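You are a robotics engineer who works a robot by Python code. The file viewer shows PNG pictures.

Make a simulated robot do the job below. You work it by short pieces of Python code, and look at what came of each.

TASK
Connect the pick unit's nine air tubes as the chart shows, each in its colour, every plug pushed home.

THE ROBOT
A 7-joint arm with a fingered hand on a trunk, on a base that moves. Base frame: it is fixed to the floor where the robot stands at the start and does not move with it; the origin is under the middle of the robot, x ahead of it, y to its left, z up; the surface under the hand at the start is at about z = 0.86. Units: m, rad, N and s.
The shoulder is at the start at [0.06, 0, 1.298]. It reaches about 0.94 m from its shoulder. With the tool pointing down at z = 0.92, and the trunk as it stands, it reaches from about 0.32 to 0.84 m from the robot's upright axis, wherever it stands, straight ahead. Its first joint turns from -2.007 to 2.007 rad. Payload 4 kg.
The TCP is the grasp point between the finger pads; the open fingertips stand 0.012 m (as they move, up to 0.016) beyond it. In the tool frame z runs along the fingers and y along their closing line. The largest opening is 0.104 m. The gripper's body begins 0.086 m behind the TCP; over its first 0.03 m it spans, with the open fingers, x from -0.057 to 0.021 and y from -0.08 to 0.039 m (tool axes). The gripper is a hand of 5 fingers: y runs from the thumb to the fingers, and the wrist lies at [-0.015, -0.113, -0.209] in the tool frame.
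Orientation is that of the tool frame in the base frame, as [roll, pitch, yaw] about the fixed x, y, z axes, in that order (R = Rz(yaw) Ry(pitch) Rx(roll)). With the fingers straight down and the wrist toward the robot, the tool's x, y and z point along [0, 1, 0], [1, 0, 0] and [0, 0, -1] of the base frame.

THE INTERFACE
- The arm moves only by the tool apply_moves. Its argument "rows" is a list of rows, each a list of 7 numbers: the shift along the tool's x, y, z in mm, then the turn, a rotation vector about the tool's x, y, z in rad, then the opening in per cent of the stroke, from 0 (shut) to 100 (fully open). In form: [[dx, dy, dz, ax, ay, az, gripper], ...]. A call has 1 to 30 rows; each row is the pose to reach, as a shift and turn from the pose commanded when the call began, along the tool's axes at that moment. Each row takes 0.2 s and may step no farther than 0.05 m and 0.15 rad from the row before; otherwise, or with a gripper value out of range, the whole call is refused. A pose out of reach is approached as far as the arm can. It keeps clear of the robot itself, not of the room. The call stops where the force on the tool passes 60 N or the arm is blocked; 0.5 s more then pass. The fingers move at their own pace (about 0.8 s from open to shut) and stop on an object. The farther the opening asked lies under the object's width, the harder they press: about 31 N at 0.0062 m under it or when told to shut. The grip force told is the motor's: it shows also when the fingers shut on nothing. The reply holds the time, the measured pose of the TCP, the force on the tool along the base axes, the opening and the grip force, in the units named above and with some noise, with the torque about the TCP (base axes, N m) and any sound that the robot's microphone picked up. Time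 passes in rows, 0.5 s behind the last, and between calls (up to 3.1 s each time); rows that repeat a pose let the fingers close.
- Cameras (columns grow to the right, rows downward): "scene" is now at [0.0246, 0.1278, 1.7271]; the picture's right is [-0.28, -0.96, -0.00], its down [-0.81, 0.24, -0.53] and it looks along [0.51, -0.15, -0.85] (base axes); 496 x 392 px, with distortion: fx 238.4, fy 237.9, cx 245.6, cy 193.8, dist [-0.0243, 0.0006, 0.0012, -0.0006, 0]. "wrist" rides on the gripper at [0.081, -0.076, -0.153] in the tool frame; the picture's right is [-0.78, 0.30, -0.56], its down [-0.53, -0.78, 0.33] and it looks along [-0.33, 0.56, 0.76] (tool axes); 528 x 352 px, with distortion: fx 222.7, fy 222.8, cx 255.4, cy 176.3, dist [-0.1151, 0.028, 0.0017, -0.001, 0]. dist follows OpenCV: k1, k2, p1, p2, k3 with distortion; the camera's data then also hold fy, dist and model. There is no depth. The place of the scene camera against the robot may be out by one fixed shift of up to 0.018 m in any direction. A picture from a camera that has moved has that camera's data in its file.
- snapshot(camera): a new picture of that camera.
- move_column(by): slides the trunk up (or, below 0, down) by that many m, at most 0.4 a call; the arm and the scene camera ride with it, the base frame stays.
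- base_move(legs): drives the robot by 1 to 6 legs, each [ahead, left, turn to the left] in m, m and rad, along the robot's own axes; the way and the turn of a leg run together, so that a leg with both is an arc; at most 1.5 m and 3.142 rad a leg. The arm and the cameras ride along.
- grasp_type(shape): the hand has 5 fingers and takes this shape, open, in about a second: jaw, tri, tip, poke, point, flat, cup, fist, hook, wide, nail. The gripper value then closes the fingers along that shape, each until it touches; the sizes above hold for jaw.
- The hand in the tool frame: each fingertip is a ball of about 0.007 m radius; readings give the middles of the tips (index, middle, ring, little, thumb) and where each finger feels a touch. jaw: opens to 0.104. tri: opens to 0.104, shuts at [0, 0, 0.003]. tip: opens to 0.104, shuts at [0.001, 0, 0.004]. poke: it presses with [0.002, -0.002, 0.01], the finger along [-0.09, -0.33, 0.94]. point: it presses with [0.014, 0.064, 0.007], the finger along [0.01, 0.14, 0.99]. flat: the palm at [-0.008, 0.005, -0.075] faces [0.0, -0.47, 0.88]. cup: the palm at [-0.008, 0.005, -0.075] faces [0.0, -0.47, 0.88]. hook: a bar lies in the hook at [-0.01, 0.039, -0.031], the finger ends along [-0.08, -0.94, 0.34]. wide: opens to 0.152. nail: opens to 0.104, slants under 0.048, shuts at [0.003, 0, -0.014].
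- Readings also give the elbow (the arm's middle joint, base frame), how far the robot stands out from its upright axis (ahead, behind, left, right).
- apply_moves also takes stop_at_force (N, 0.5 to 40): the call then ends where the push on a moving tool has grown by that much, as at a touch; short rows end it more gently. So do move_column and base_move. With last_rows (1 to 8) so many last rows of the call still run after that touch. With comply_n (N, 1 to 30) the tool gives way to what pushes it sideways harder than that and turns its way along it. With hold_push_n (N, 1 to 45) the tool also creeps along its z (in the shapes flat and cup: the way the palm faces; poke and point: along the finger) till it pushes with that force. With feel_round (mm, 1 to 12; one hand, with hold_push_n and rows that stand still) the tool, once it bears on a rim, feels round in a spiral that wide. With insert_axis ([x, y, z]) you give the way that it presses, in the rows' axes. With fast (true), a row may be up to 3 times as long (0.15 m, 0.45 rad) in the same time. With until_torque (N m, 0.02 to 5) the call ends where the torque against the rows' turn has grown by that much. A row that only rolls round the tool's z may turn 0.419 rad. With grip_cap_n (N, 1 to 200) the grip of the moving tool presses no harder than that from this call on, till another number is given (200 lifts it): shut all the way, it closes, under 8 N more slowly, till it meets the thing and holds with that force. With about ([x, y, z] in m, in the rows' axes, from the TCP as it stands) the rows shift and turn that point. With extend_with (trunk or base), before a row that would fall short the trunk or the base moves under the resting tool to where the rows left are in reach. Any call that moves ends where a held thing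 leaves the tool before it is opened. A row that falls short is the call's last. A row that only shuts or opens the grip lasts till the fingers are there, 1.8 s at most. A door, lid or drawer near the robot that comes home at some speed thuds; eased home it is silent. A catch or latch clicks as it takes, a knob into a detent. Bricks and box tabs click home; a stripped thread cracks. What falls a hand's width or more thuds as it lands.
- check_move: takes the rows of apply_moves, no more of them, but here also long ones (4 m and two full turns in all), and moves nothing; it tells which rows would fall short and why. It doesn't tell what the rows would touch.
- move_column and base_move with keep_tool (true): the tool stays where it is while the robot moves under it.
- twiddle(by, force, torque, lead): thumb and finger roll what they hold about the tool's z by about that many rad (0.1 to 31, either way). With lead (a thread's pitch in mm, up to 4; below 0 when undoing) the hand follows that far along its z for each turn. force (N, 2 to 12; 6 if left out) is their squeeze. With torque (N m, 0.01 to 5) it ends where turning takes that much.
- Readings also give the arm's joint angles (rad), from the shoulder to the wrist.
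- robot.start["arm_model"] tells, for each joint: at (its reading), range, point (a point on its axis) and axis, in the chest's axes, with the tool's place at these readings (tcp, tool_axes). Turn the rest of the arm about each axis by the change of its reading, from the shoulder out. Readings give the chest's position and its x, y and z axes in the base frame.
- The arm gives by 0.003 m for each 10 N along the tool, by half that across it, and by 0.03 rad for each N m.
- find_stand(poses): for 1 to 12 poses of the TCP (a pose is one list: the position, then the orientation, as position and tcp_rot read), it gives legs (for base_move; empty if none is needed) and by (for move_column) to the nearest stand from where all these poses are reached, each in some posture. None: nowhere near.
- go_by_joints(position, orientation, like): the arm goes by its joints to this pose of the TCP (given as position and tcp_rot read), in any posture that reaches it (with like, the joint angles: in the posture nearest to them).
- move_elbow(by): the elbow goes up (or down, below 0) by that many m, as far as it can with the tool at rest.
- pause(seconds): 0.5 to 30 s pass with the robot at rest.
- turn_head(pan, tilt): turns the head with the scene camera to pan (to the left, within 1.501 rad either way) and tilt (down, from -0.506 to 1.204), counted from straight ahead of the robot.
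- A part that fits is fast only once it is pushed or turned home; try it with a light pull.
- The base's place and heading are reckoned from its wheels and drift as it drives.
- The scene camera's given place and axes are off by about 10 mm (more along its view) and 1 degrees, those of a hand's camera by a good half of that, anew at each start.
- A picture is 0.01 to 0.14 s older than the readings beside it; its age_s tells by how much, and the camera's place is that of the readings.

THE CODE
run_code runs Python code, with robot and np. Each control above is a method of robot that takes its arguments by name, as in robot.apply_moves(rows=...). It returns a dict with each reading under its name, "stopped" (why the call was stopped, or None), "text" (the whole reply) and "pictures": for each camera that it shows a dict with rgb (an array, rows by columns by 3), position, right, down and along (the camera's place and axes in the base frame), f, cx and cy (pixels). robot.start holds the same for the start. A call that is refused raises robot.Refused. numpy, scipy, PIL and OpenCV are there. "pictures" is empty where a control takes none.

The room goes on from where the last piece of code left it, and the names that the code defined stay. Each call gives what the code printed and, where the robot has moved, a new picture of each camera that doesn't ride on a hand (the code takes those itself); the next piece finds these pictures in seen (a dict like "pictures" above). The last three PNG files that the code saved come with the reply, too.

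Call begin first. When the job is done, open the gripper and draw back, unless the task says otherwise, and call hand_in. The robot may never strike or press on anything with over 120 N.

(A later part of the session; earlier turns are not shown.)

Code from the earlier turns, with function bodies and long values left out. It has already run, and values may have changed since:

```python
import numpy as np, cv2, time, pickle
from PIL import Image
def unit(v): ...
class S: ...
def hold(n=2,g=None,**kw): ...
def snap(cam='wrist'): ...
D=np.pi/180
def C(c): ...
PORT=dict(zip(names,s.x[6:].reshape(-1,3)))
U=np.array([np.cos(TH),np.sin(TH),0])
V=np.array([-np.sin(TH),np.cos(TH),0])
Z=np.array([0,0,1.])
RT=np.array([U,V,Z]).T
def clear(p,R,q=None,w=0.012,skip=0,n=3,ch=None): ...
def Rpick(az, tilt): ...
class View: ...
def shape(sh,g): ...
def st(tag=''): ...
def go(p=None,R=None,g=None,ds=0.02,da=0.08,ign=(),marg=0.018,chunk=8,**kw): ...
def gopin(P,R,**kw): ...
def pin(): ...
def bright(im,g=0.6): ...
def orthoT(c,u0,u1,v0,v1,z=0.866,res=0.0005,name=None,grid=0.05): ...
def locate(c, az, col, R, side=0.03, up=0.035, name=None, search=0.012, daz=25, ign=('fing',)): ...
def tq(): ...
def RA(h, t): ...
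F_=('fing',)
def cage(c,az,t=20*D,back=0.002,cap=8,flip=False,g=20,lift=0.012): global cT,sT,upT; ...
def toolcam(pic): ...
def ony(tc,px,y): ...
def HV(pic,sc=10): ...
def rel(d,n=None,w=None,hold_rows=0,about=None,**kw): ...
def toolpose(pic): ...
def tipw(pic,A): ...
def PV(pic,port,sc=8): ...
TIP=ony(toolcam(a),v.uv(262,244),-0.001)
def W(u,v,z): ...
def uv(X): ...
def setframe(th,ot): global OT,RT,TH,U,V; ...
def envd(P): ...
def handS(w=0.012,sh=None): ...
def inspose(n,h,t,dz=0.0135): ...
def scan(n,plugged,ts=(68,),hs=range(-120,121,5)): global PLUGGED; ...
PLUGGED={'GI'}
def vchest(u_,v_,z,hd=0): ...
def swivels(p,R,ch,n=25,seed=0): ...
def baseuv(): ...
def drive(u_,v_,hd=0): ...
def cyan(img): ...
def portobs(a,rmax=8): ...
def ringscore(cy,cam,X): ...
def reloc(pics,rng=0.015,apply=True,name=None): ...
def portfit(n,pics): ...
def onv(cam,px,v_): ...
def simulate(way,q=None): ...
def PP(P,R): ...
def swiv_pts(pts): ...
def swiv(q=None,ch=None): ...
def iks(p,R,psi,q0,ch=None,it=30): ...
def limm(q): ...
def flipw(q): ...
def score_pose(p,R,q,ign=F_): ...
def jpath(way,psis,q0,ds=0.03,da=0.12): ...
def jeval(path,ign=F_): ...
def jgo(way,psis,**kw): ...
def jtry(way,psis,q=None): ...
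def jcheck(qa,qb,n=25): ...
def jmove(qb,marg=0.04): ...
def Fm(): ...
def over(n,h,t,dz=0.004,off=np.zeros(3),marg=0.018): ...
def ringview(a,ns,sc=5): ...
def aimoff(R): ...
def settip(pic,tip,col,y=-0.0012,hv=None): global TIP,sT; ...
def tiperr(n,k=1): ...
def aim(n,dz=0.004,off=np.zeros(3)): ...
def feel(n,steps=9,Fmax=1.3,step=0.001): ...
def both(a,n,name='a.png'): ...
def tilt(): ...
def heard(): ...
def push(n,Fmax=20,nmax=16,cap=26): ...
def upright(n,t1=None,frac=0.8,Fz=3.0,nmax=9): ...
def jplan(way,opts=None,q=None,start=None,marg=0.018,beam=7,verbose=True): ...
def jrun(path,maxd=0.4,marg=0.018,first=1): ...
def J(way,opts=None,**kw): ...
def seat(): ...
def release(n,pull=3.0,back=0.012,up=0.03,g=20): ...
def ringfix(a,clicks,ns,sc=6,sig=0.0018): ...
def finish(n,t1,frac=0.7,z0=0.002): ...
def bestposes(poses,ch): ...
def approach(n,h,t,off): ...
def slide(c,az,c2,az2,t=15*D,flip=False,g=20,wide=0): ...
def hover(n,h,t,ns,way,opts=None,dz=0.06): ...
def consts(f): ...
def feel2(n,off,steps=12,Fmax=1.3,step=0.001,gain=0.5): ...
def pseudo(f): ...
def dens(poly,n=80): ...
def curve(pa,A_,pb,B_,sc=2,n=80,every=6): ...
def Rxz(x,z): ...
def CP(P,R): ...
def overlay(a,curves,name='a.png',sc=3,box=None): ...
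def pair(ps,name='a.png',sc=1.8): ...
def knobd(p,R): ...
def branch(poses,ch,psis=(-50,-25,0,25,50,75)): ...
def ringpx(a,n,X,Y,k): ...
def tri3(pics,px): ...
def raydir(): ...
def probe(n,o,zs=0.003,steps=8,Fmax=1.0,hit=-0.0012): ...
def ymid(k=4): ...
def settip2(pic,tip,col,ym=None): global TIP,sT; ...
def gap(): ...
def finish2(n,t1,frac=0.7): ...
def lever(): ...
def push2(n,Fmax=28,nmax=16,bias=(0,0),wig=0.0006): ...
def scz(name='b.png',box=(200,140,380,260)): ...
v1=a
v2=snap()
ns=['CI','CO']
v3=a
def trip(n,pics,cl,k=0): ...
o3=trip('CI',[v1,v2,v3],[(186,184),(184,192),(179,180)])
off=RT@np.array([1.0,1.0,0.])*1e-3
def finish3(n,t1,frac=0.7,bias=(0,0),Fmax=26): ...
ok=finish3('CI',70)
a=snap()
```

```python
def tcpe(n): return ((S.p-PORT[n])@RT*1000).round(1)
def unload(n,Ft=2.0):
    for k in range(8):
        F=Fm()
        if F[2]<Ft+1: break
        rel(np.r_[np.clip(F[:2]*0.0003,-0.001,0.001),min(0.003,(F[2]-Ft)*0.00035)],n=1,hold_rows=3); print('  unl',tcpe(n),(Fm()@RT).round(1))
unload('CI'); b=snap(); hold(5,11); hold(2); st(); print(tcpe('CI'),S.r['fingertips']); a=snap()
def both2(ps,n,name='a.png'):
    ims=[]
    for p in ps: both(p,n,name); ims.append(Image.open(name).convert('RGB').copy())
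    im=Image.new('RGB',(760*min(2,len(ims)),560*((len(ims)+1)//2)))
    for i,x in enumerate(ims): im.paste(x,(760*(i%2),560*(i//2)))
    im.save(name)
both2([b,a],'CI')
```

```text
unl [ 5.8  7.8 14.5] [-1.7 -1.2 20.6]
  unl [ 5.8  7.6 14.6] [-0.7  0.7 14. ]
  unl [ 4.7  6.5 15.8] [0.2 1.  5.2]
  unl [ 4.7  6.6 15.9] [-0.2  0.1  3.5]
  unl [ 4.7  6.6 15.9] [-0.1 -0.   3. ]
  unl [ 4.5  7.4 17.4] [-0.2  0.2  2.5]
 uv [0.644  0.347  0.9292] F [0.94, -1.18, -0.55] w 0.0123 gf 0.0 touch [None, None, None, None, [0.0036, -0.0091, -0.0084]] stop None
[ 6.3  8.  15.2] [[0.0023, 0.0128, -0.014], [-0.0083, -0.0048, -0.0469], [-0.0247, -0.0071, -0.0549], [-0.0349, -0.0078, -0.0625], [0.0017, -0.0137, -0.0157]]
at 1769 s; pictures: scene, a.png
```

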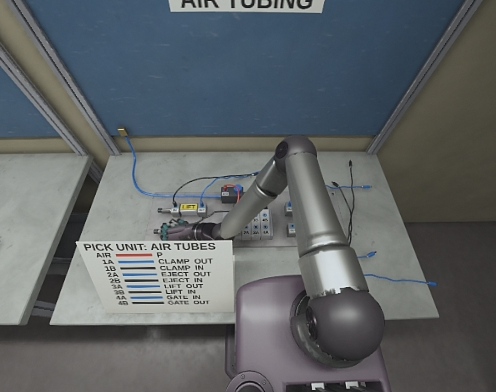

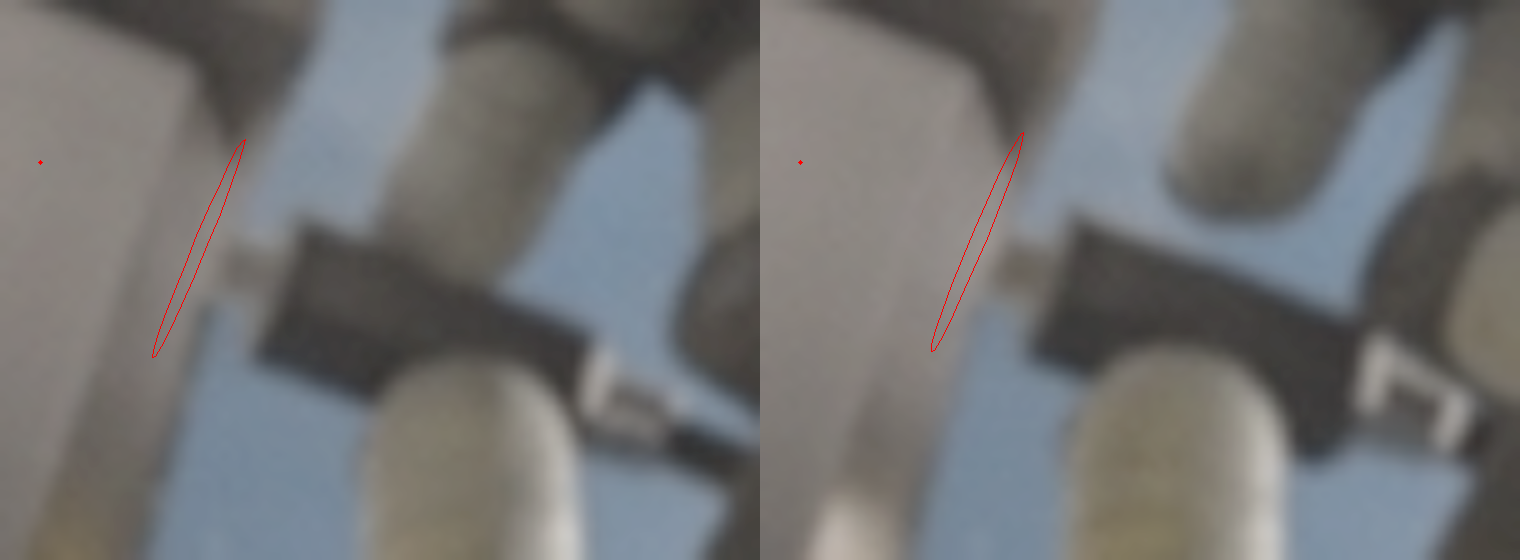

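```python
def push3(n,Fmax=26,nmax=12,by=2.5,step=0.002):
    S.snapped=False; yh=unit(S.R[:,1]*[1,1,0])
    for k in range(nmax):
        F=Fm(); bias=yh*by*min(1,max(F[2],0)/12); lat=np.clip((F-bias)[:2]*0.0004,-0.001,0.001)
        rel(np.r_[lat,-step],n=1,hold_rows=2); hd=heard(); F=Fm(); f=S.r['fingertips']
        print('  push',tcpe(n),'F',(F@RT).round(1),'Fy %.1f'%(F@yh),'thumb x',f[4][0],'idx',f[0][0],hd)
        if any('snap' in h for h in hd): S.snapped=True
        if S.snapped or F[2]>Fmax or np.hypot(*F[:2])>8 or S.r['stopped']: break
    return S.snapped
yh=unit(S.R[:,1]*[1,1,0]); rel(Z*0.0045-yh*0.001,n=2,hold_rows=3); print(tcpe('CI'),Fm())
hold(6,0,grip_cap_n=10); hold(3,0,grip_cap_n=32); st(); print(S.r['fingertips']); b=snap()
ok=push3('CI'); a=snap(); both2([b,a],'CI'); print(clear(S.p,S.R,S.q))
```

```text
[ 5.8  7.1 19.8] [ 0.81 -0.68 -0.23]
 uv [0.6439 0.3461 0.9337] F [1.13, -0.7, 0.71] w 0.003 gf 31.2 touch [[0.0033, 0.0034, -0.0083], None, None, None, [0.0055, -0.009, -0.0091]] stop None
[[0.0039, 0.0084, -0.0131], [-0.0083, -0.0024, -0.059], [-0.0251, -0.0036, -0.0655], [-0.0365, -0.0063, -0.0704], [0.0016, -0.0134, -0.014]]
  push [ 6.6  6.5 19.7] F [ 1.7 -0.6  6.7] Fy -1.5 thumb x 0.0022 idx 0.0021 []
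  push [ 6.6  7.7 18.6] F [1.1 0.7 8.5] Fy -0.1 thumb x 0.0008 idx 0.0038 []
  push [ 7.7  8.2 18.1] F [ 0.3  0.4 11. ] Fy 0.1 thumb x 0.0005 idx 0.0038 []
  push [ 6.9  6.7 16.2] F [-1.3  1.  14.9] Fy 1.6 thumb x 0.0001 idx 0.0038 []
  push [ 6.5  7.1 15.5] F [-1.5  2.1 15.4] Fy 2.6 thumb x 0.0001 idx 0.0038 []
  push [ 7.3  6.1 12.9] F [-1.9  2.  11.2] Fy 2.8 thumb x 0.0001 idx 0.0038 ['heard: snap']
[(0.0063, 'clamp', 'h3'), (0.0104, 'plate', 'h58'), (0.0169, 'foot', 'h58')]
at 1777 s; pictures: scene, a.png
```

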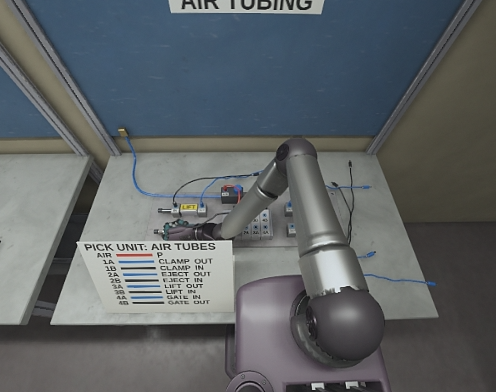

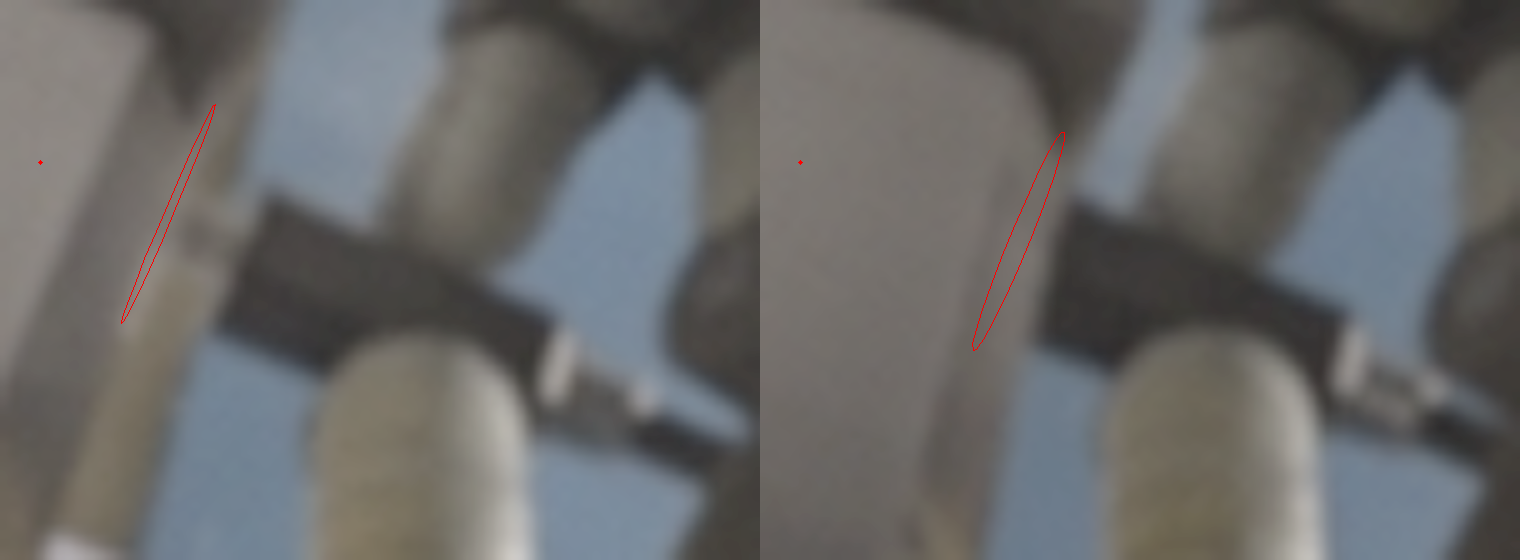

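```python
def home(n):
    for k in range(3):
        if Fm()[2]>14: break
        rel(-Z*0.001,hold_rows=3); print('  home?',Fm().round(1),tcpe(n),heard())
home('CI'); ok=release('CI',back=0.008,up=0.04,g=25); print(ok,clear(S.p,S.R,S.q))
hh=unit(S.R[:,2]*[1,1,0]); go(S.p-hh*0.012+Z*0.012-V*0.008,S.R,ds=0.006,ign=F_,marg=0.012); st(); print(clear(S.p,S.R,S.q)); a=snap(); pair([a]); scz(box=(130,140,310,260))
```

```text
home? [-1.3  0.1 14.1] [ 7.2  6.1 12.7] []
pull [-0.09  1.04 -3.7 ] steps 4 tip [  0.2  -1.6 -16.1]
released uv [0.6378 0.3412 0.9692] F [0.5, -0.1, 0.2] w 0.0272 gf 0.0 touch None stop None
True [(0.0205, 'plugCI', 'h11'), (0.0272, 'gusset', 'h58'), (0.0315, 'chart', 'arm1')]
Traceback (most recent call last):
  File "code178", line 7, in <module>
    hh=unit(S.R[:,2]*[1,1,0]); go(S.p-hh*0.012+Z*0.012-V*0.008,S.R,ds=0.006,ign=F_,marg=0.012); st(); print(clear(S.p,S.R,S.q)); a=snap(); pair([a]); scz(box=(130,140,310,260))
                               ~~^^^^^^^^^^^^^^^^^^^^^^^^^^^^^^^^^^^^^^^^^^^^^^^^^^^^^^^^^^^^^
Unsafe: clearance (0.0106, 'chart', 'arm1', 3, 0.0206) ik 0.0000
at 1787 s; pictures: scene
```

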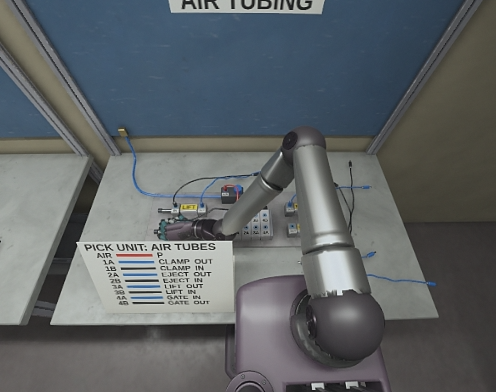

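```python
b=snap(); hold(4,50); go(S.p-V*0.03+Z*0.012+U*0.002,S.R,ds=0.006,ign=F_,marg=0.012); hold(1); st(); print(clear(S.p,S.R,S.q)); a=snap(); pair([b,a]); scz(box=(130,140,310,260))
```

```text
uv [0.6414 0.3089 0.9807] F [-0.28, 0.37, 0.15] w 0.0521 gf 0.1 touch None stop None
[(0.034, 'chart', 'arm1'), (0.0379, 'plugCI', 'h1'), (0.0412, 'manif', 'h58')]
at 1790 s; pictures: scene, a.png, b.png
```

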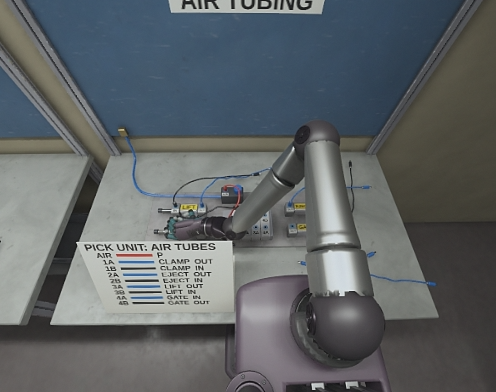

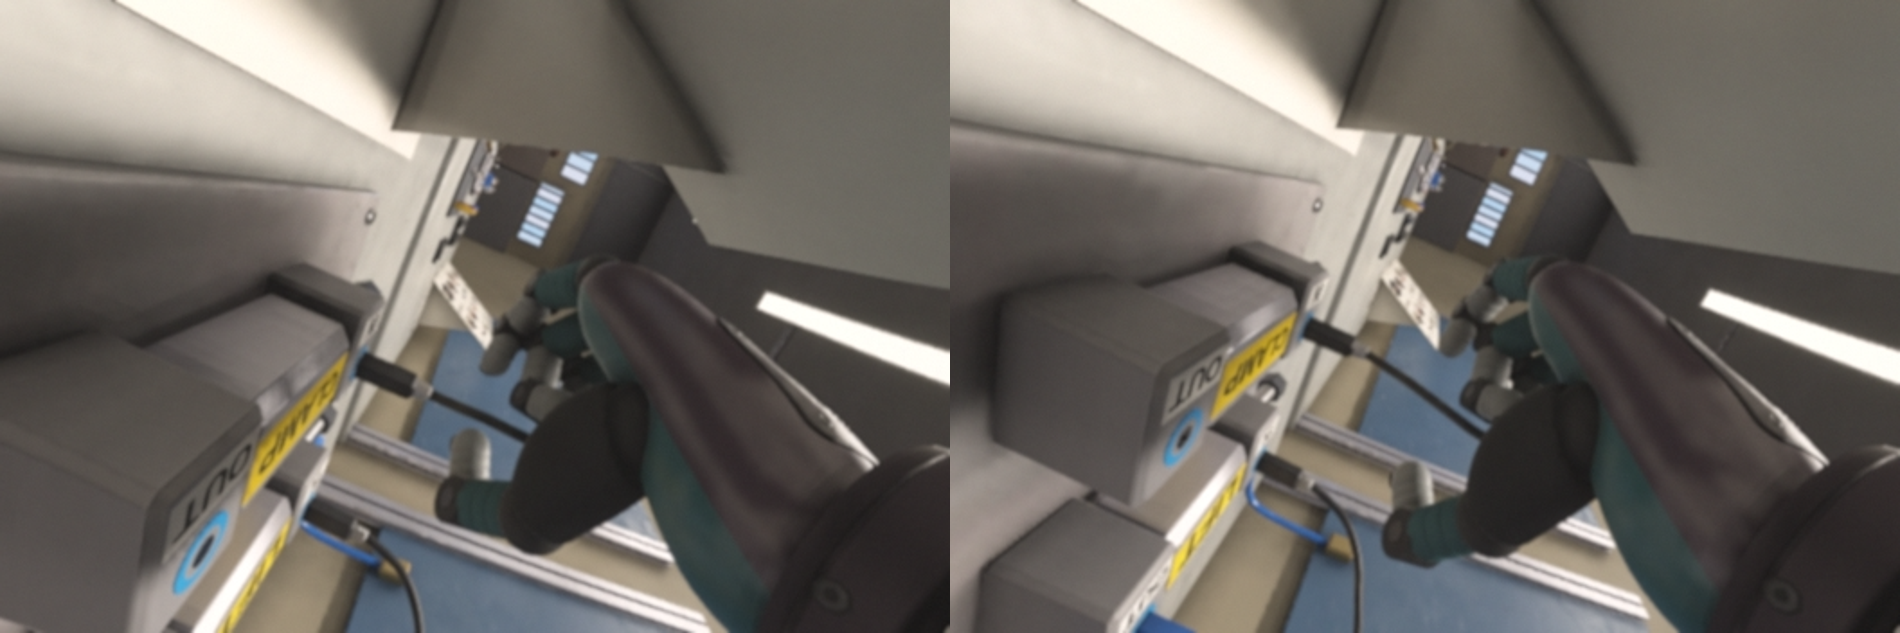

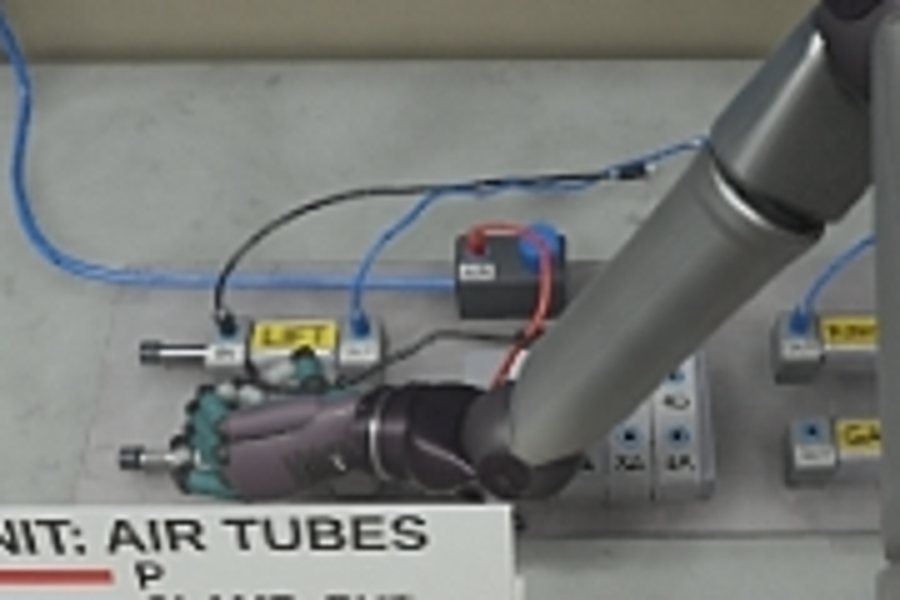

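```python
hold(4,10); R=S.R.copy()
J([PP(W(0.615,0.24,0.985),RA(42*D,68*D)),PP(W(0.572,0.15,0.99),RA(48*D,64*D)),PP(W(0.555,0.04,1.0),RA(52*D,58*D))],[(45,55),(40,50),(30,40)]); hold(1); st(); a=snap(); pair([a]); scz(box=(130,140,310,260))
```

```text
plan psi [45. 45. 50. 30.] clr (0.0308, 'gusset', 'h8', 3) lim 0.46 q1 [ 0.77  1.22  0.44  2.18 -2.26 -0.67 -1.11]
 uv [0.5641 0.0502 0.9951] F [-0.16, 0.23, -0.1] w 0.0101 gf 0.0 touch None stop None
at 1798 s; pictures: scene, a.png, b.png
```

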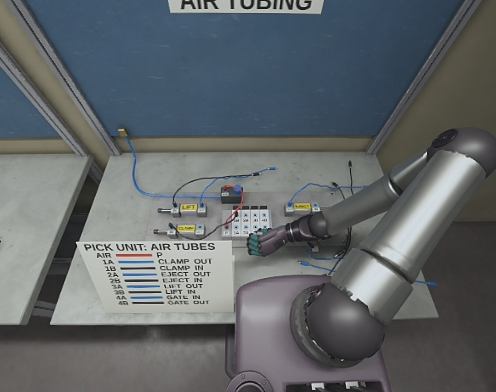

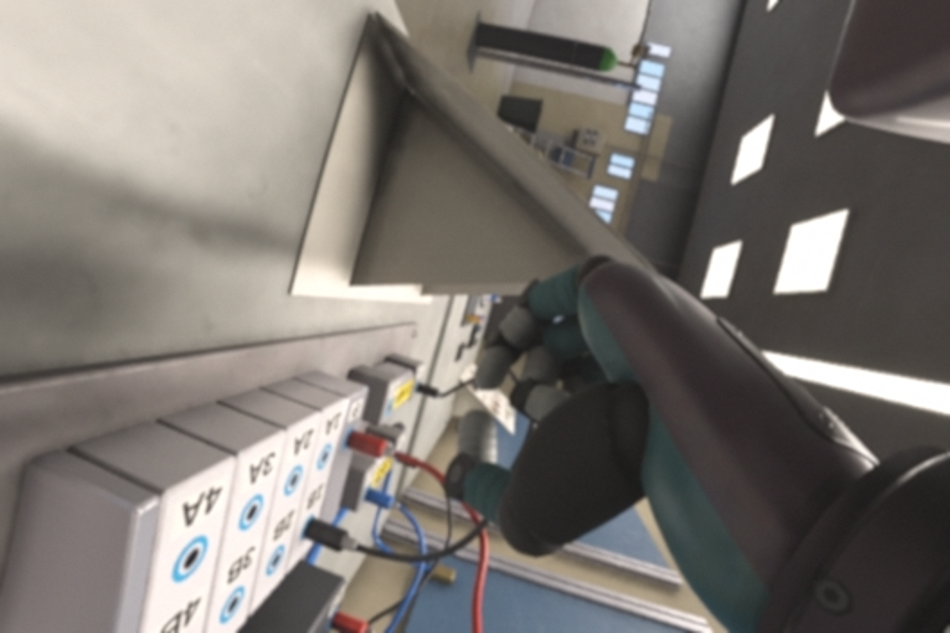

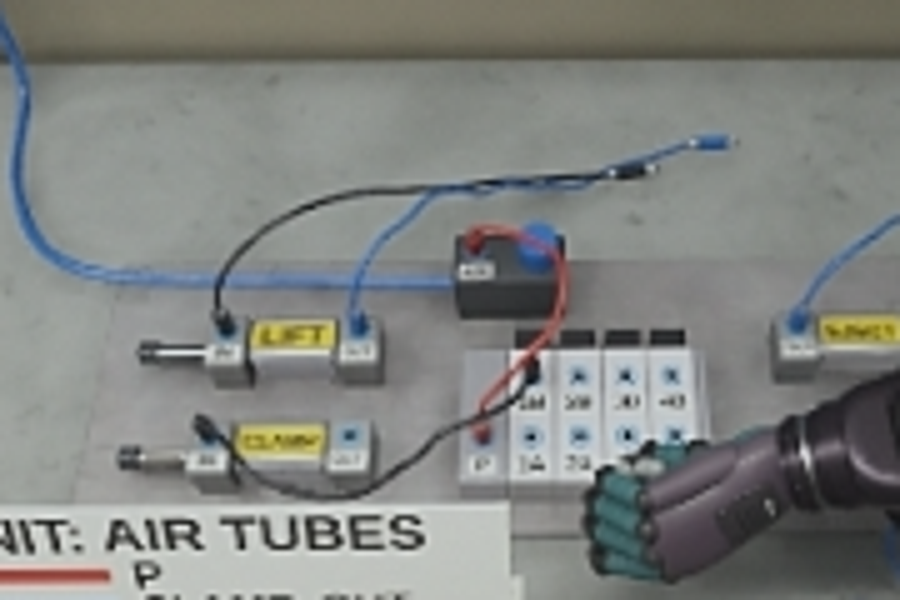

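```python
def scan2(n,plugged,t,hs,dz=0.0135,thr=0.002):
    global PLUGGED
    old=PLUGGED; PLUGGED=set(plugged); out=[]
    for h in hs:
        b=clear(*inspose(n,h,t,dz),n=12); b=[x for x in b if not(x[2] in('h0','h1','h2','h3','h4','h11','h12','h13','h14') and x[1] in('manif','gate','eject','clamp'))][0]
        if b[0]>thr: out.append('%d:%d%s'%(h,b[0]*1000,b[1][:6]))
    PLUGGED=old; return ' '.join(out)
pl=set(PLUGGED); hs=range(-60,121,5)
for n in ['2B','EI','3B','4B','GO','1A','CO','2A','3A','4A']:
    for t in (72,66): print(n,t,scan2(n,pl,t,hs))
    pl.add(n)
```

```text
2B 72 15:4plug1B 20:6plug1B 25:2plate 120:2reg
2B 66 15:4plug1B 20:6plug1B 25:9plug1B 30:9gate 90:2eject 95:17eject 100:19plate 105:15reg 110:12reg 115:7reg 120:2reg
EI 72 -55:3plugGI -50:3plugGI 40:4plugGI 45:8plugGI 50:11plugGI 55:13table 60:13table 65:13table 70:13table 75:13table 80:13table 85:13table 90:13table 95:13table 100:13table 105:13table 110:13table 115:13table 120:13table
EI 66 -60:5plugGI -55:4plugGI -50:4plugGI 40:5plugGI 45:8plugGI 50:11plugGI 55:14plugGI 60:16plugGI 65:17plugGI 70:19gate 75:20gate 80:21gate 85:21rodE 90:20rodE 95:19rodE 100:18rodE 105:18rodE 110:18rodE 115:17rodE 120:17rodE
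3B 72 15:4plug2B 20:6plug2B 25:2plate 120:4plate
3B 66 15:4plug2B 20:6plug2B 25:9plug2B 30:9gate 90:2eject 95:17eject 100:19plate 105:19plate 110:19plate 115:19plate 120:21plug2B
4B 72 15:4plug3B 20:6plug3B 25:2plate 120:4plate
4B 66 15:4plug3B 20:6plug3B 25:9plug3B 30:9gate 90:2eject 95:5plugEO 100:3plugEO 105:4plugEO 110:7plugEO 115:9plugEO 120:11plugEO
GO 72 -60:12manif -55:12manif -50:12manif -45:12manif -40:12manif -35:13table -30:13table -25:13table -20:13table -15:13table -10:13table -5:13table 0:13table 5:13table 10:13table 15:13table 20:13table 25:13table 30:13table 35:13table 40:4plate
GO 66 -60:18manif -55:17manif -50:17manif -45:17manif -40:17manif -35:16manif -30:17manif -25:17manif -20:18manif -15:18manif -10:20manif -5:21manif 0:23manif 5:26manif 10:29manif 15:28plugGI 20:24plugGI 25:21plugGI 30:19plugGI 35:18plugGI 40:17plugGI 45:13plugGI 50:8rodG 105:5plugEI 110:7plugEI 115:7plugEO 120:5plugEO
1A 72 15:4plugP 20:6plugP 25:9plugP 30:11plugP 35:13table 40:6plate
1A 66 15:3plugP 20:6plugP 25:9plugP 30:11plugP 35:13plugP 40:14plug2B 45:10plug2B
CO 72 20:10foot 25:13table 30:13table 35:13table 40:4plate
CO 66 20:16chart 25:17plugP 30:15plugP 35:14plugP 40:12plugP 45:6manif
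2A 72 15:4plug1A 20:6plug1A 25:9plug1A 30:11plug1A 35:13table 40:6plate
2A 66 15:4plug1A 20:6plug1A 25:9plug1A 30:11plug1A 35:13plug1A 40:14plug3B 45:10plug3B
3A 72 15:4plug2A 20:6plug2A 25:9plug2A 30:11plug2A 35:13table 40:6plate
3A 66 15:4plug2A 20:6plug2A 25:9plug2A 30:11plug2A 35:13plug2A 40:14plug4B 45:10plug4B
4A 72 15:4plug3A 20:6plug3A 25:9plug3A 30:11plug3A 35:13table 40:6plate
4A 66 15:4plug3A 20:6plug3A 25:9plug3A 30:11plug3A 35:13plug3A 40:15plug3A 45:13plugGO
at 1798 s; pictures: none, as the robot has not moved
```

```python
print('4B w GO',scan2('4B',PLUGGED|{'2B','3B','GO','EI'},70,hs)); print('3B w GO',scan2('3B',PLUGGED|{'2B','GO','EI'},70,hs))
J([PP(W(0.58,-0.02,1.13),RA(50*D,50*D)),PP(W(0.72,-0.30,1.14),Rpick(180*D,-10*D)),PP(W(0.80,-0.47,1.08),Rpick(135*D,0))]); hold(3); b=snap()
J([PP(W(0.66,-0.47,1.04),Rpick(150*D,0))]); hold(3); a=snap(); pair([b,a])
orthoT(C(b),0.55,1.04,-0.60,-0.15,res=0.0006,name='b.png'); orthoT(C(a),0.40,0.80,-0.60,-0.15,res=0.0005,name='c.png')
```

```text
4B w GO 15:4plug3B 20:6plug3B 25:7plugGO 30:2plugGO 115:4plugEO 120:6plugEO
3B w GO 15:4plug2B 20:6plug2B 25:8plate 30:7plate 90:2eject 95:7plate 100:7plate 105:7plate 110:7plate 115:7plate 120:9plate
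plan psi [ 30.  20.   0. -25.] clr (0.0818, 'chart', 'h6', 0) lim 0.34 q1 [ 0.66  1.27 -0.46  0.79 -2.02 -1.38  1.15]
plan psi [-25. -25.] clr (0.1037, 'self', '', 0) lim 0.58 q1 [ 0.75  1.19 -0.47  1.13 -2.14 -1.43  0.63]
at 1816 s; pictures: scene, a.png, b.png, c.png
```

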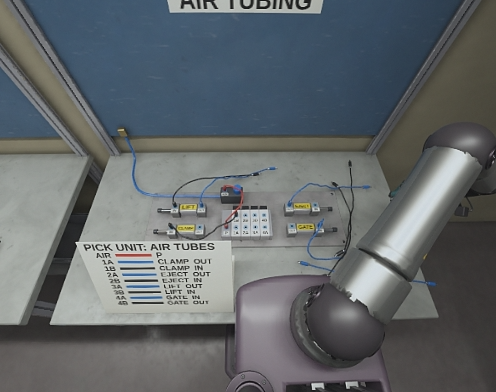

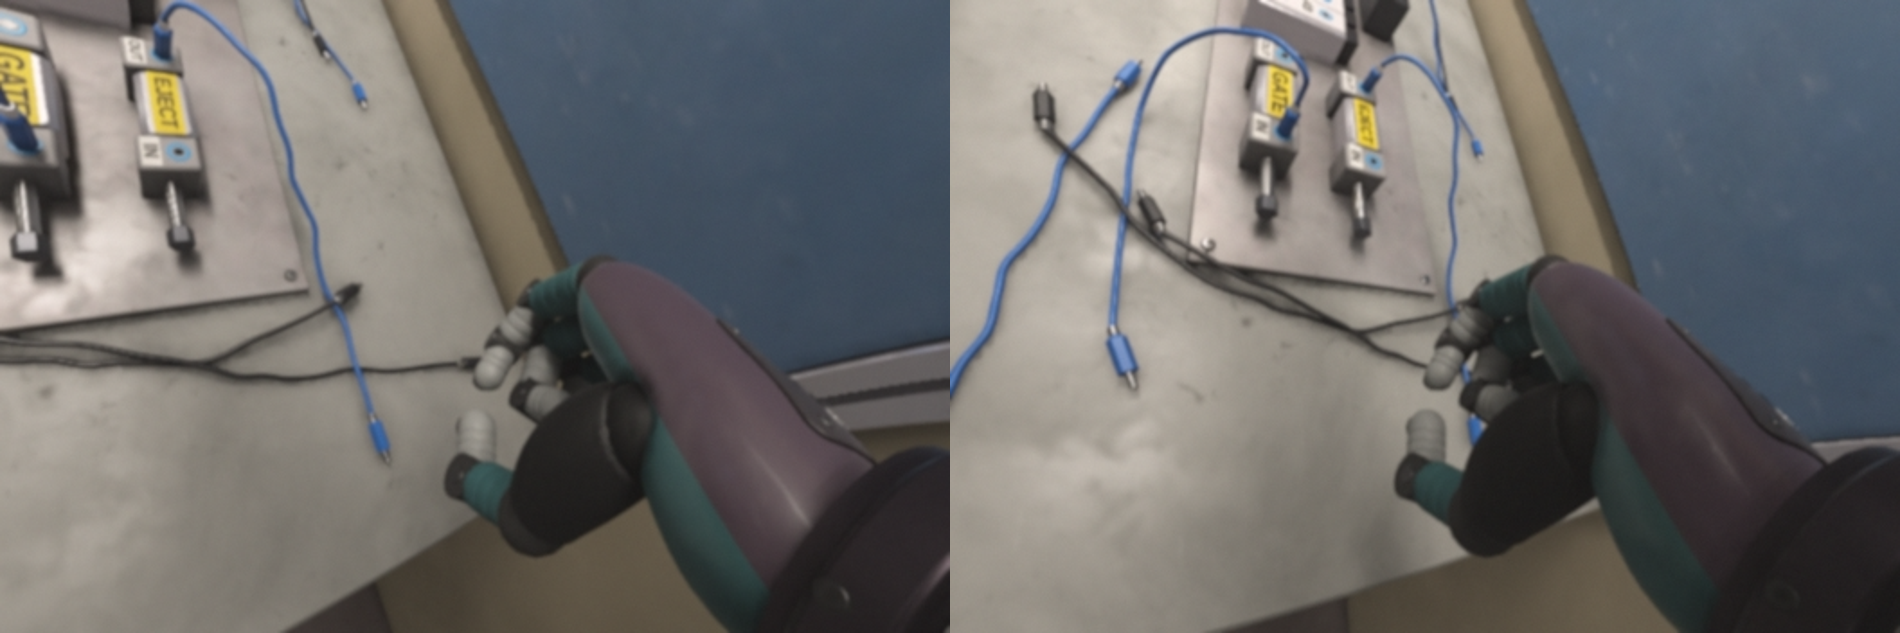

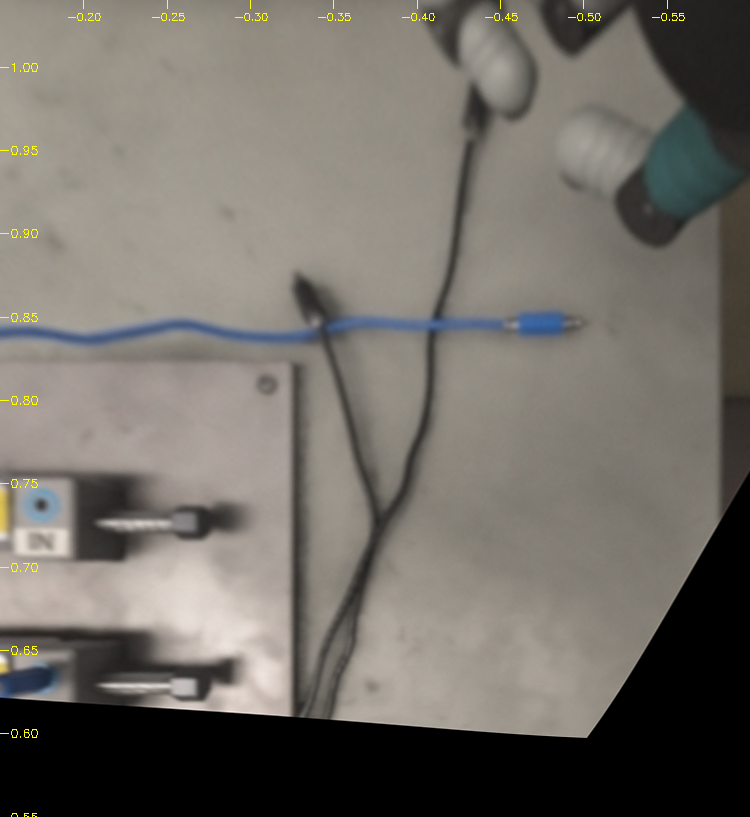

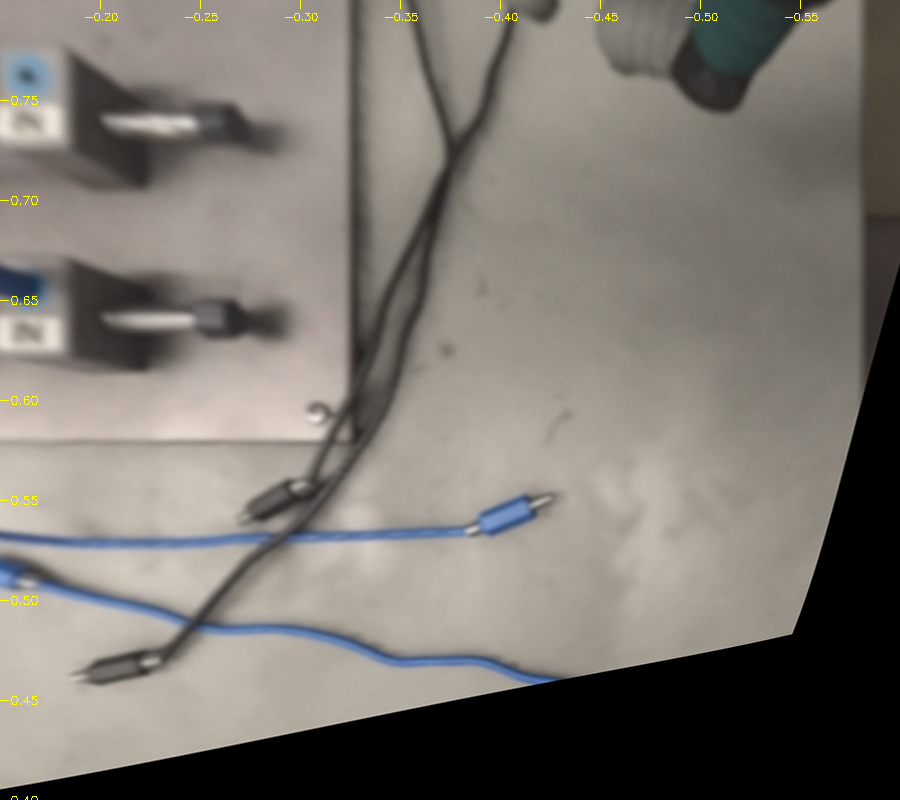

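```python
J([PP(W(0.77,-0.42,0.92),Rpick(150*D,0))]); hold(3); b=snap()
J([PP(W(0.89,-0.42,0.92),Rpick(130*D,0))]); hold(3); a=snap()
def zoom(p,X,hw=50,hh=40,sc=7): return np.array(bright(View(p,X,hw,hh,sc).im,0.7))
Image.fromarray(np.hstack([zoom(b,W(0.71,-0.372,0.864)),zoom(a,W(0.847,-0.375,0.864),70,40)])).save('b.png'); pair([b,a])
```

```text
plan psi [-28. -25.] clr (0.0582, 'self', '', 4) lim 0.59 q1 [ 0.64  1.52 -0.42  0.78 -2.02 -1.3   0.82]
plan psi [-25. -25.] clr (0.019, 'self', '', 3) lim 0.2 q1 [ 0.63  1.75 -0.43  0.24 -1.98 -1.18  1.43]
at 1823 s; pictures: scene, b.png, a.png
```

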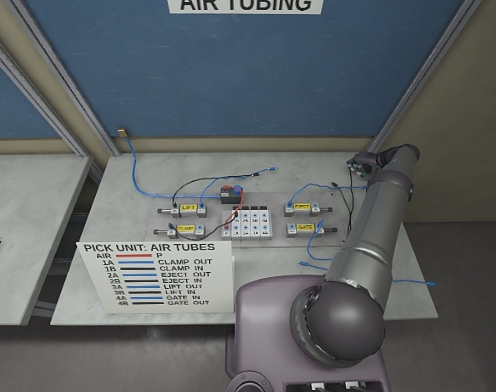

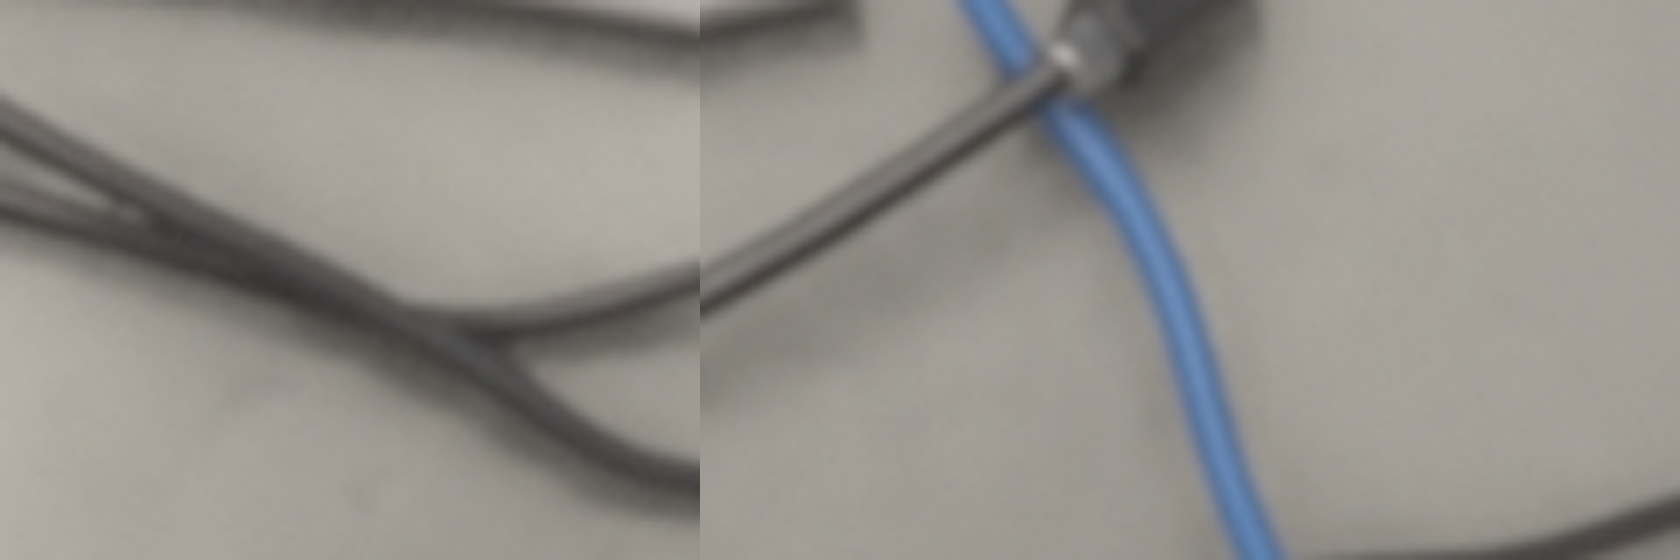

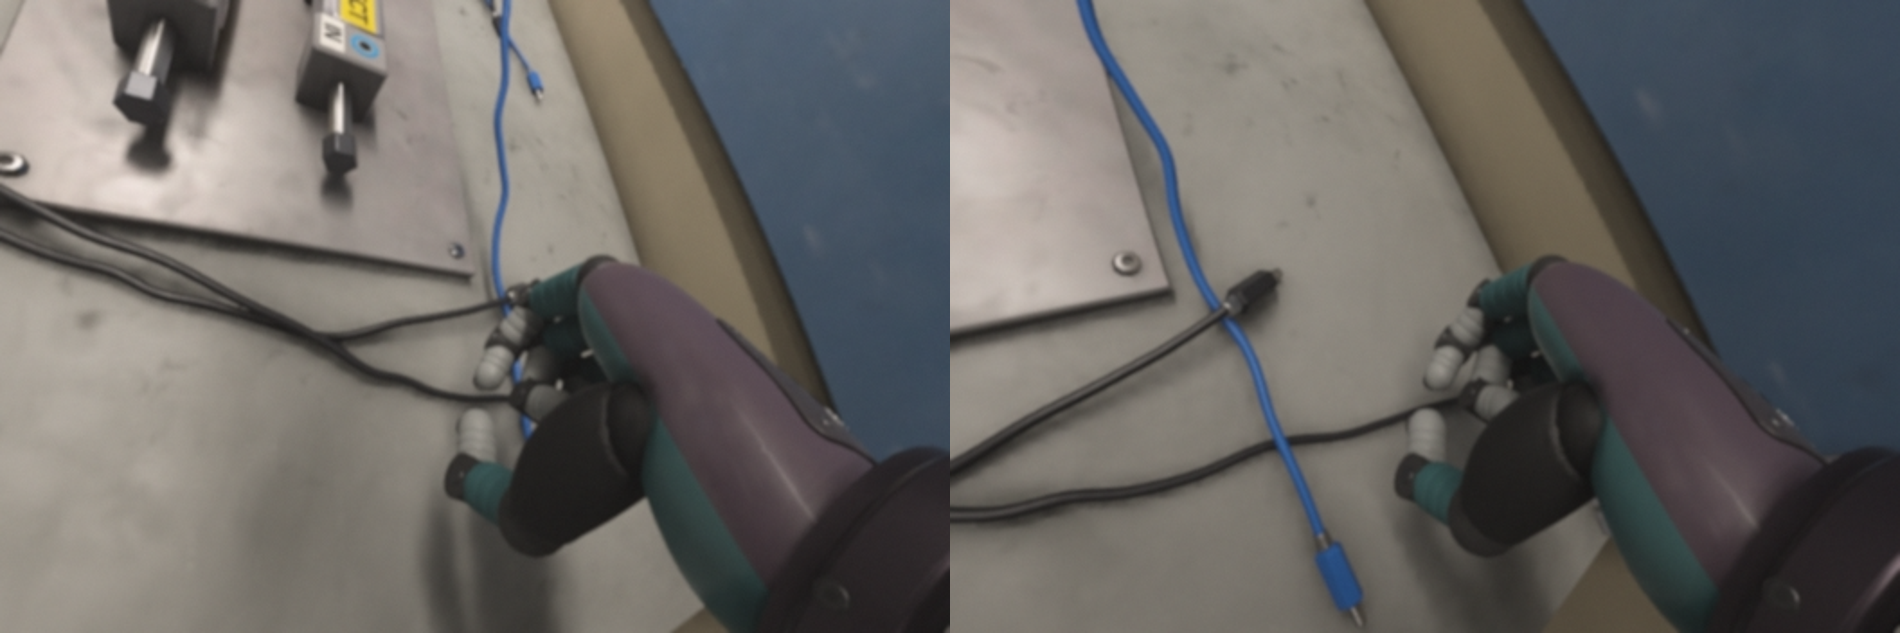

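```python
J([PP(W(0.84,-0.40,1.05),Rpick(130*D,0)),PP(W(0.68,-0.22,1.12),Rpick(110*D,5*D))])
drive(0.04,-0.10); hold(2); b=snap(); reloc([b]); shape('tip',20)
c=W(0.467,-0.21,0.866); az=100*D
c,az=locate(c,az,'black',Rpick(az,10*D),side=0.01,up=0.08,name='a.png'); a=snap(); pair([b,a],'b.png')
```

```text
plan psi [-27. -25. -25.] clr (0.0456, 'self', '', 0) lim 0.46 q1 [-0.    0.67 -0.75  2.08 -1.58 -0.97  0.99]
base (array([ 0.0364, -0.0996]), np.float64(-0.011122433460620446)) None
reloc mm,mm,deg [ 0.0727 -2.8834  0.1122] score 21.3 [['GO']]
plug uv [ 0.4621 -0.2094  0.866 ] az 101.4 q 0.47
at 1842 s; pictures: scene, a.png, b.png
```

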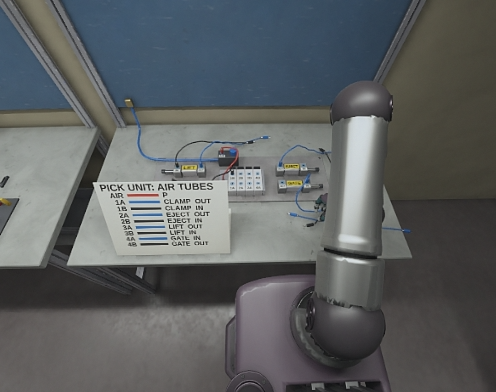

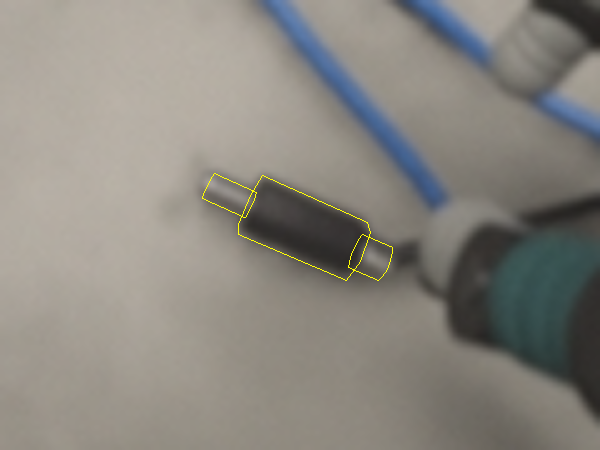

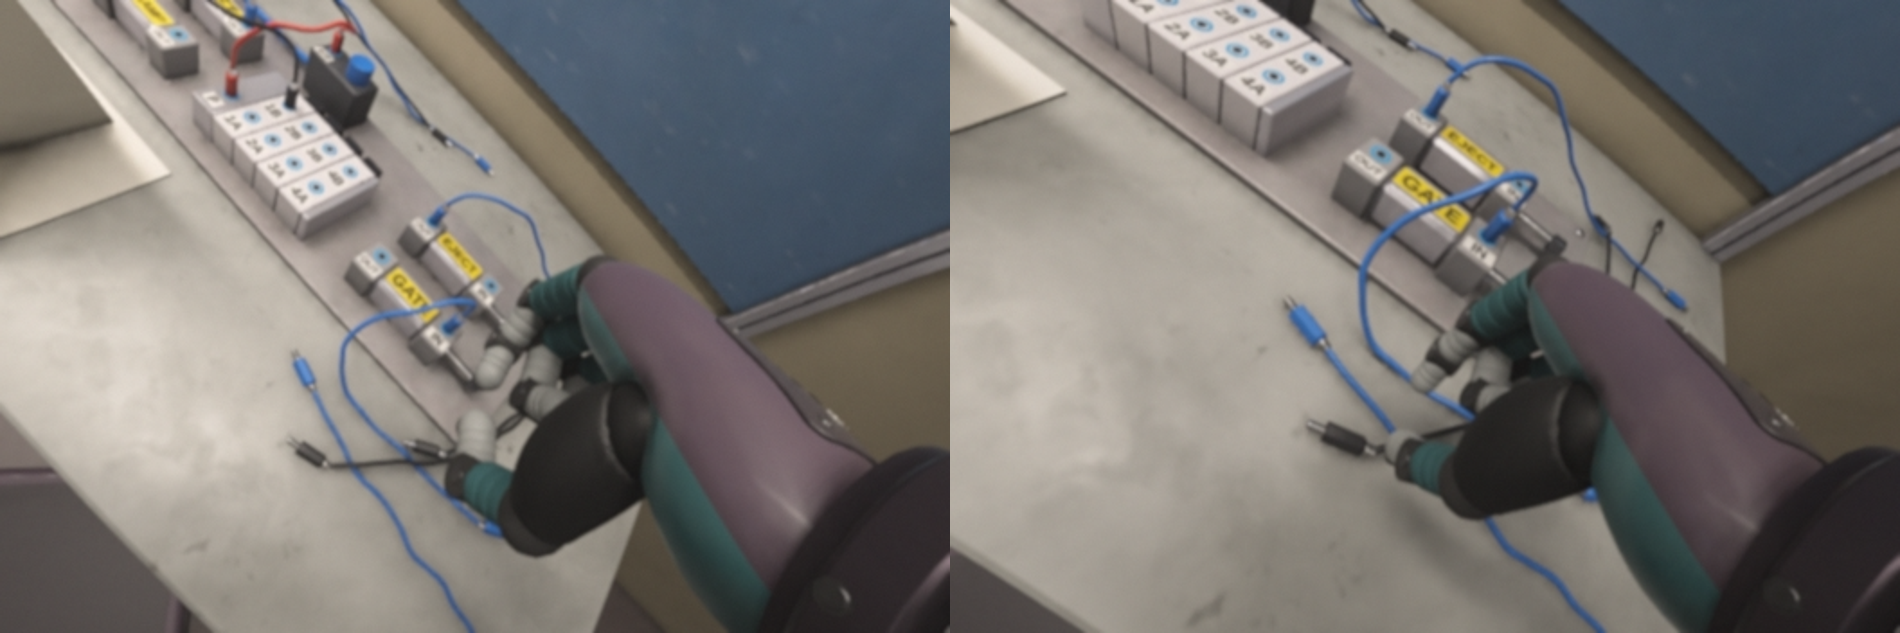

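```python
slide(c,az,W(0.405,-0.195,0.866),150*D,t=10*D)
shape('nail',20); c,az=locate(W(0.405,-0.195,0.866),150*D,'black',Rpick(150*D,12*D),side=0.01,up=0.08,name='a.png',search=0.02,daz=35); a=snap(); pair([a],'b.png')
```

```text
down: z 0.8721 stopped None
slide uv [ 0.4605 -0.2086  0.8737] F [-0.02, 0.26, 0.84] w 0.007 gf 4.0 touch [[-0.0004, 0.0068, 0.0059], None, None, None, [-0.0001, -0.0061, 0.0058]] stop None
slid uv [ 0.4054 -0.1959  0.8743] F [1.3, -0.5, 1.8] w 0.0081 gf 3.7 touch [[-0.0007, 0.0073, 0.0067], None, None, None, [-0.0003, -0.0059, 0.0055]] stop None
plug uv [ 0.4052 -0.1988  0.866 ] az 137.5 q 0.34
at 1862 s; pictures: scene, a.png, b.png
```

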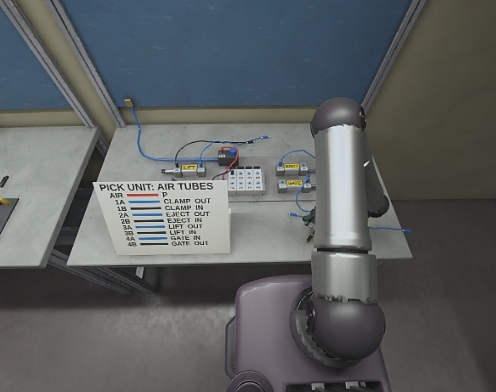

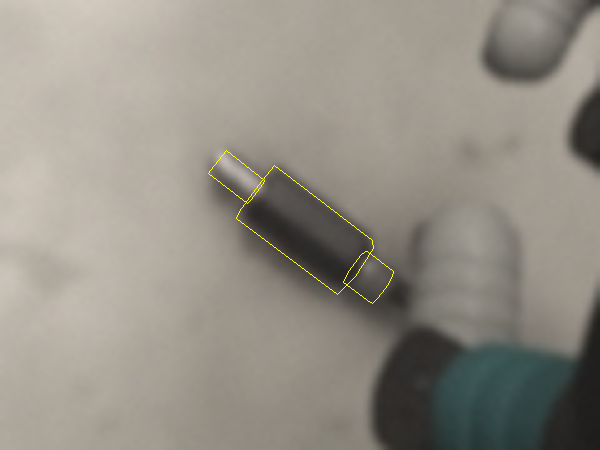

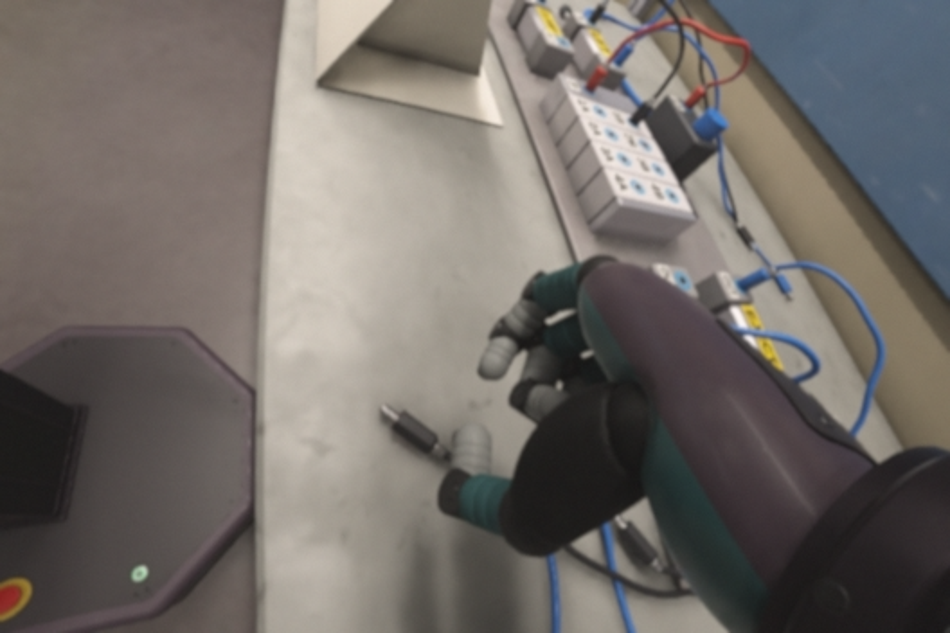

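```python
cage(c,az,t=15*D,back=0.003); seat(); gopin(pin()+Z*0.04,S.R,ign=F_,ds=0.012); hold(1); st(); b=snap()
J([PP(W(0.42,-0.27,1.00),Rpick(140*D,-10*D)),PP(W(0.48,-0.38,1.13),RA(-35*D,45*D))]); hold(2); st(); a=snap(); both2([b,a],'2B'); pair([a],'c.png'); scz(box=(260,120,440,260)); print(S.q,swiv()/D)
```

```text
down: z 0.8523 stopped None
  pin z 0.868578514265858 [None, None, None, None, [-0.0023, -0.0207, -0.0072]]
shut uv [ 0.4059 -0.1994  0.8535] F [0.11, -0.09, 3.07] w 0.0092 gf 4.6 touch [[0.0037, 0.0065, -0.0128], None, None, None, [0.0021, -0.0077, -0.0116]] stop None
up uv [ 0.4034 -0.1973  0.8632] F [0.13, -0.18, -0.27] w 0.0083 gf 5.4 touch [[0.0031, 0.0057, -0.0118], None, None, None, [0.0025, -0.0079, -0.0115]] stop None
seated uv [ 0.4033 -0.1971  0.8632] F [0.09, -0.09, -0.22] w 0.0068 gf 10.4 touch [[0.0025, 0.0052, -0.0123], None, None, None, [0.0017, -0.0087, -0.0132]] stop None
 uv [ 0.4051 -0.1988  0.9033] F [-0.15, -0.54, -0.21] w 0.0064 gf 6.5 touch [[0.0018, 0.0043, -0.0106], None, None, None, [0.0028, -0.0083, -0.0117]] stop None
plan psi [-38. -25. -25.] clr (0.0542, 'self', '', 3) lim 0.59 q1 [ 0.41  0.76 -0.66  2.01 -1.34 -1.23 -0.37]
 uv [ 0.4905 -0.3875  1.1208] F [0.23, -0.4, -0.4] w 0.0066 gf 6.6 touch [[0.0012, 0.0049, -0.0089], None, None, None, [0.0021, -0.0081, -0.01]] stop None
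[ 0.431  0.752 -0.63   2.009 -1.349 -1.211 -0.374] -23.81715368372912
at 1885 s; pictures: scene, a.png, c.png, b.png
```

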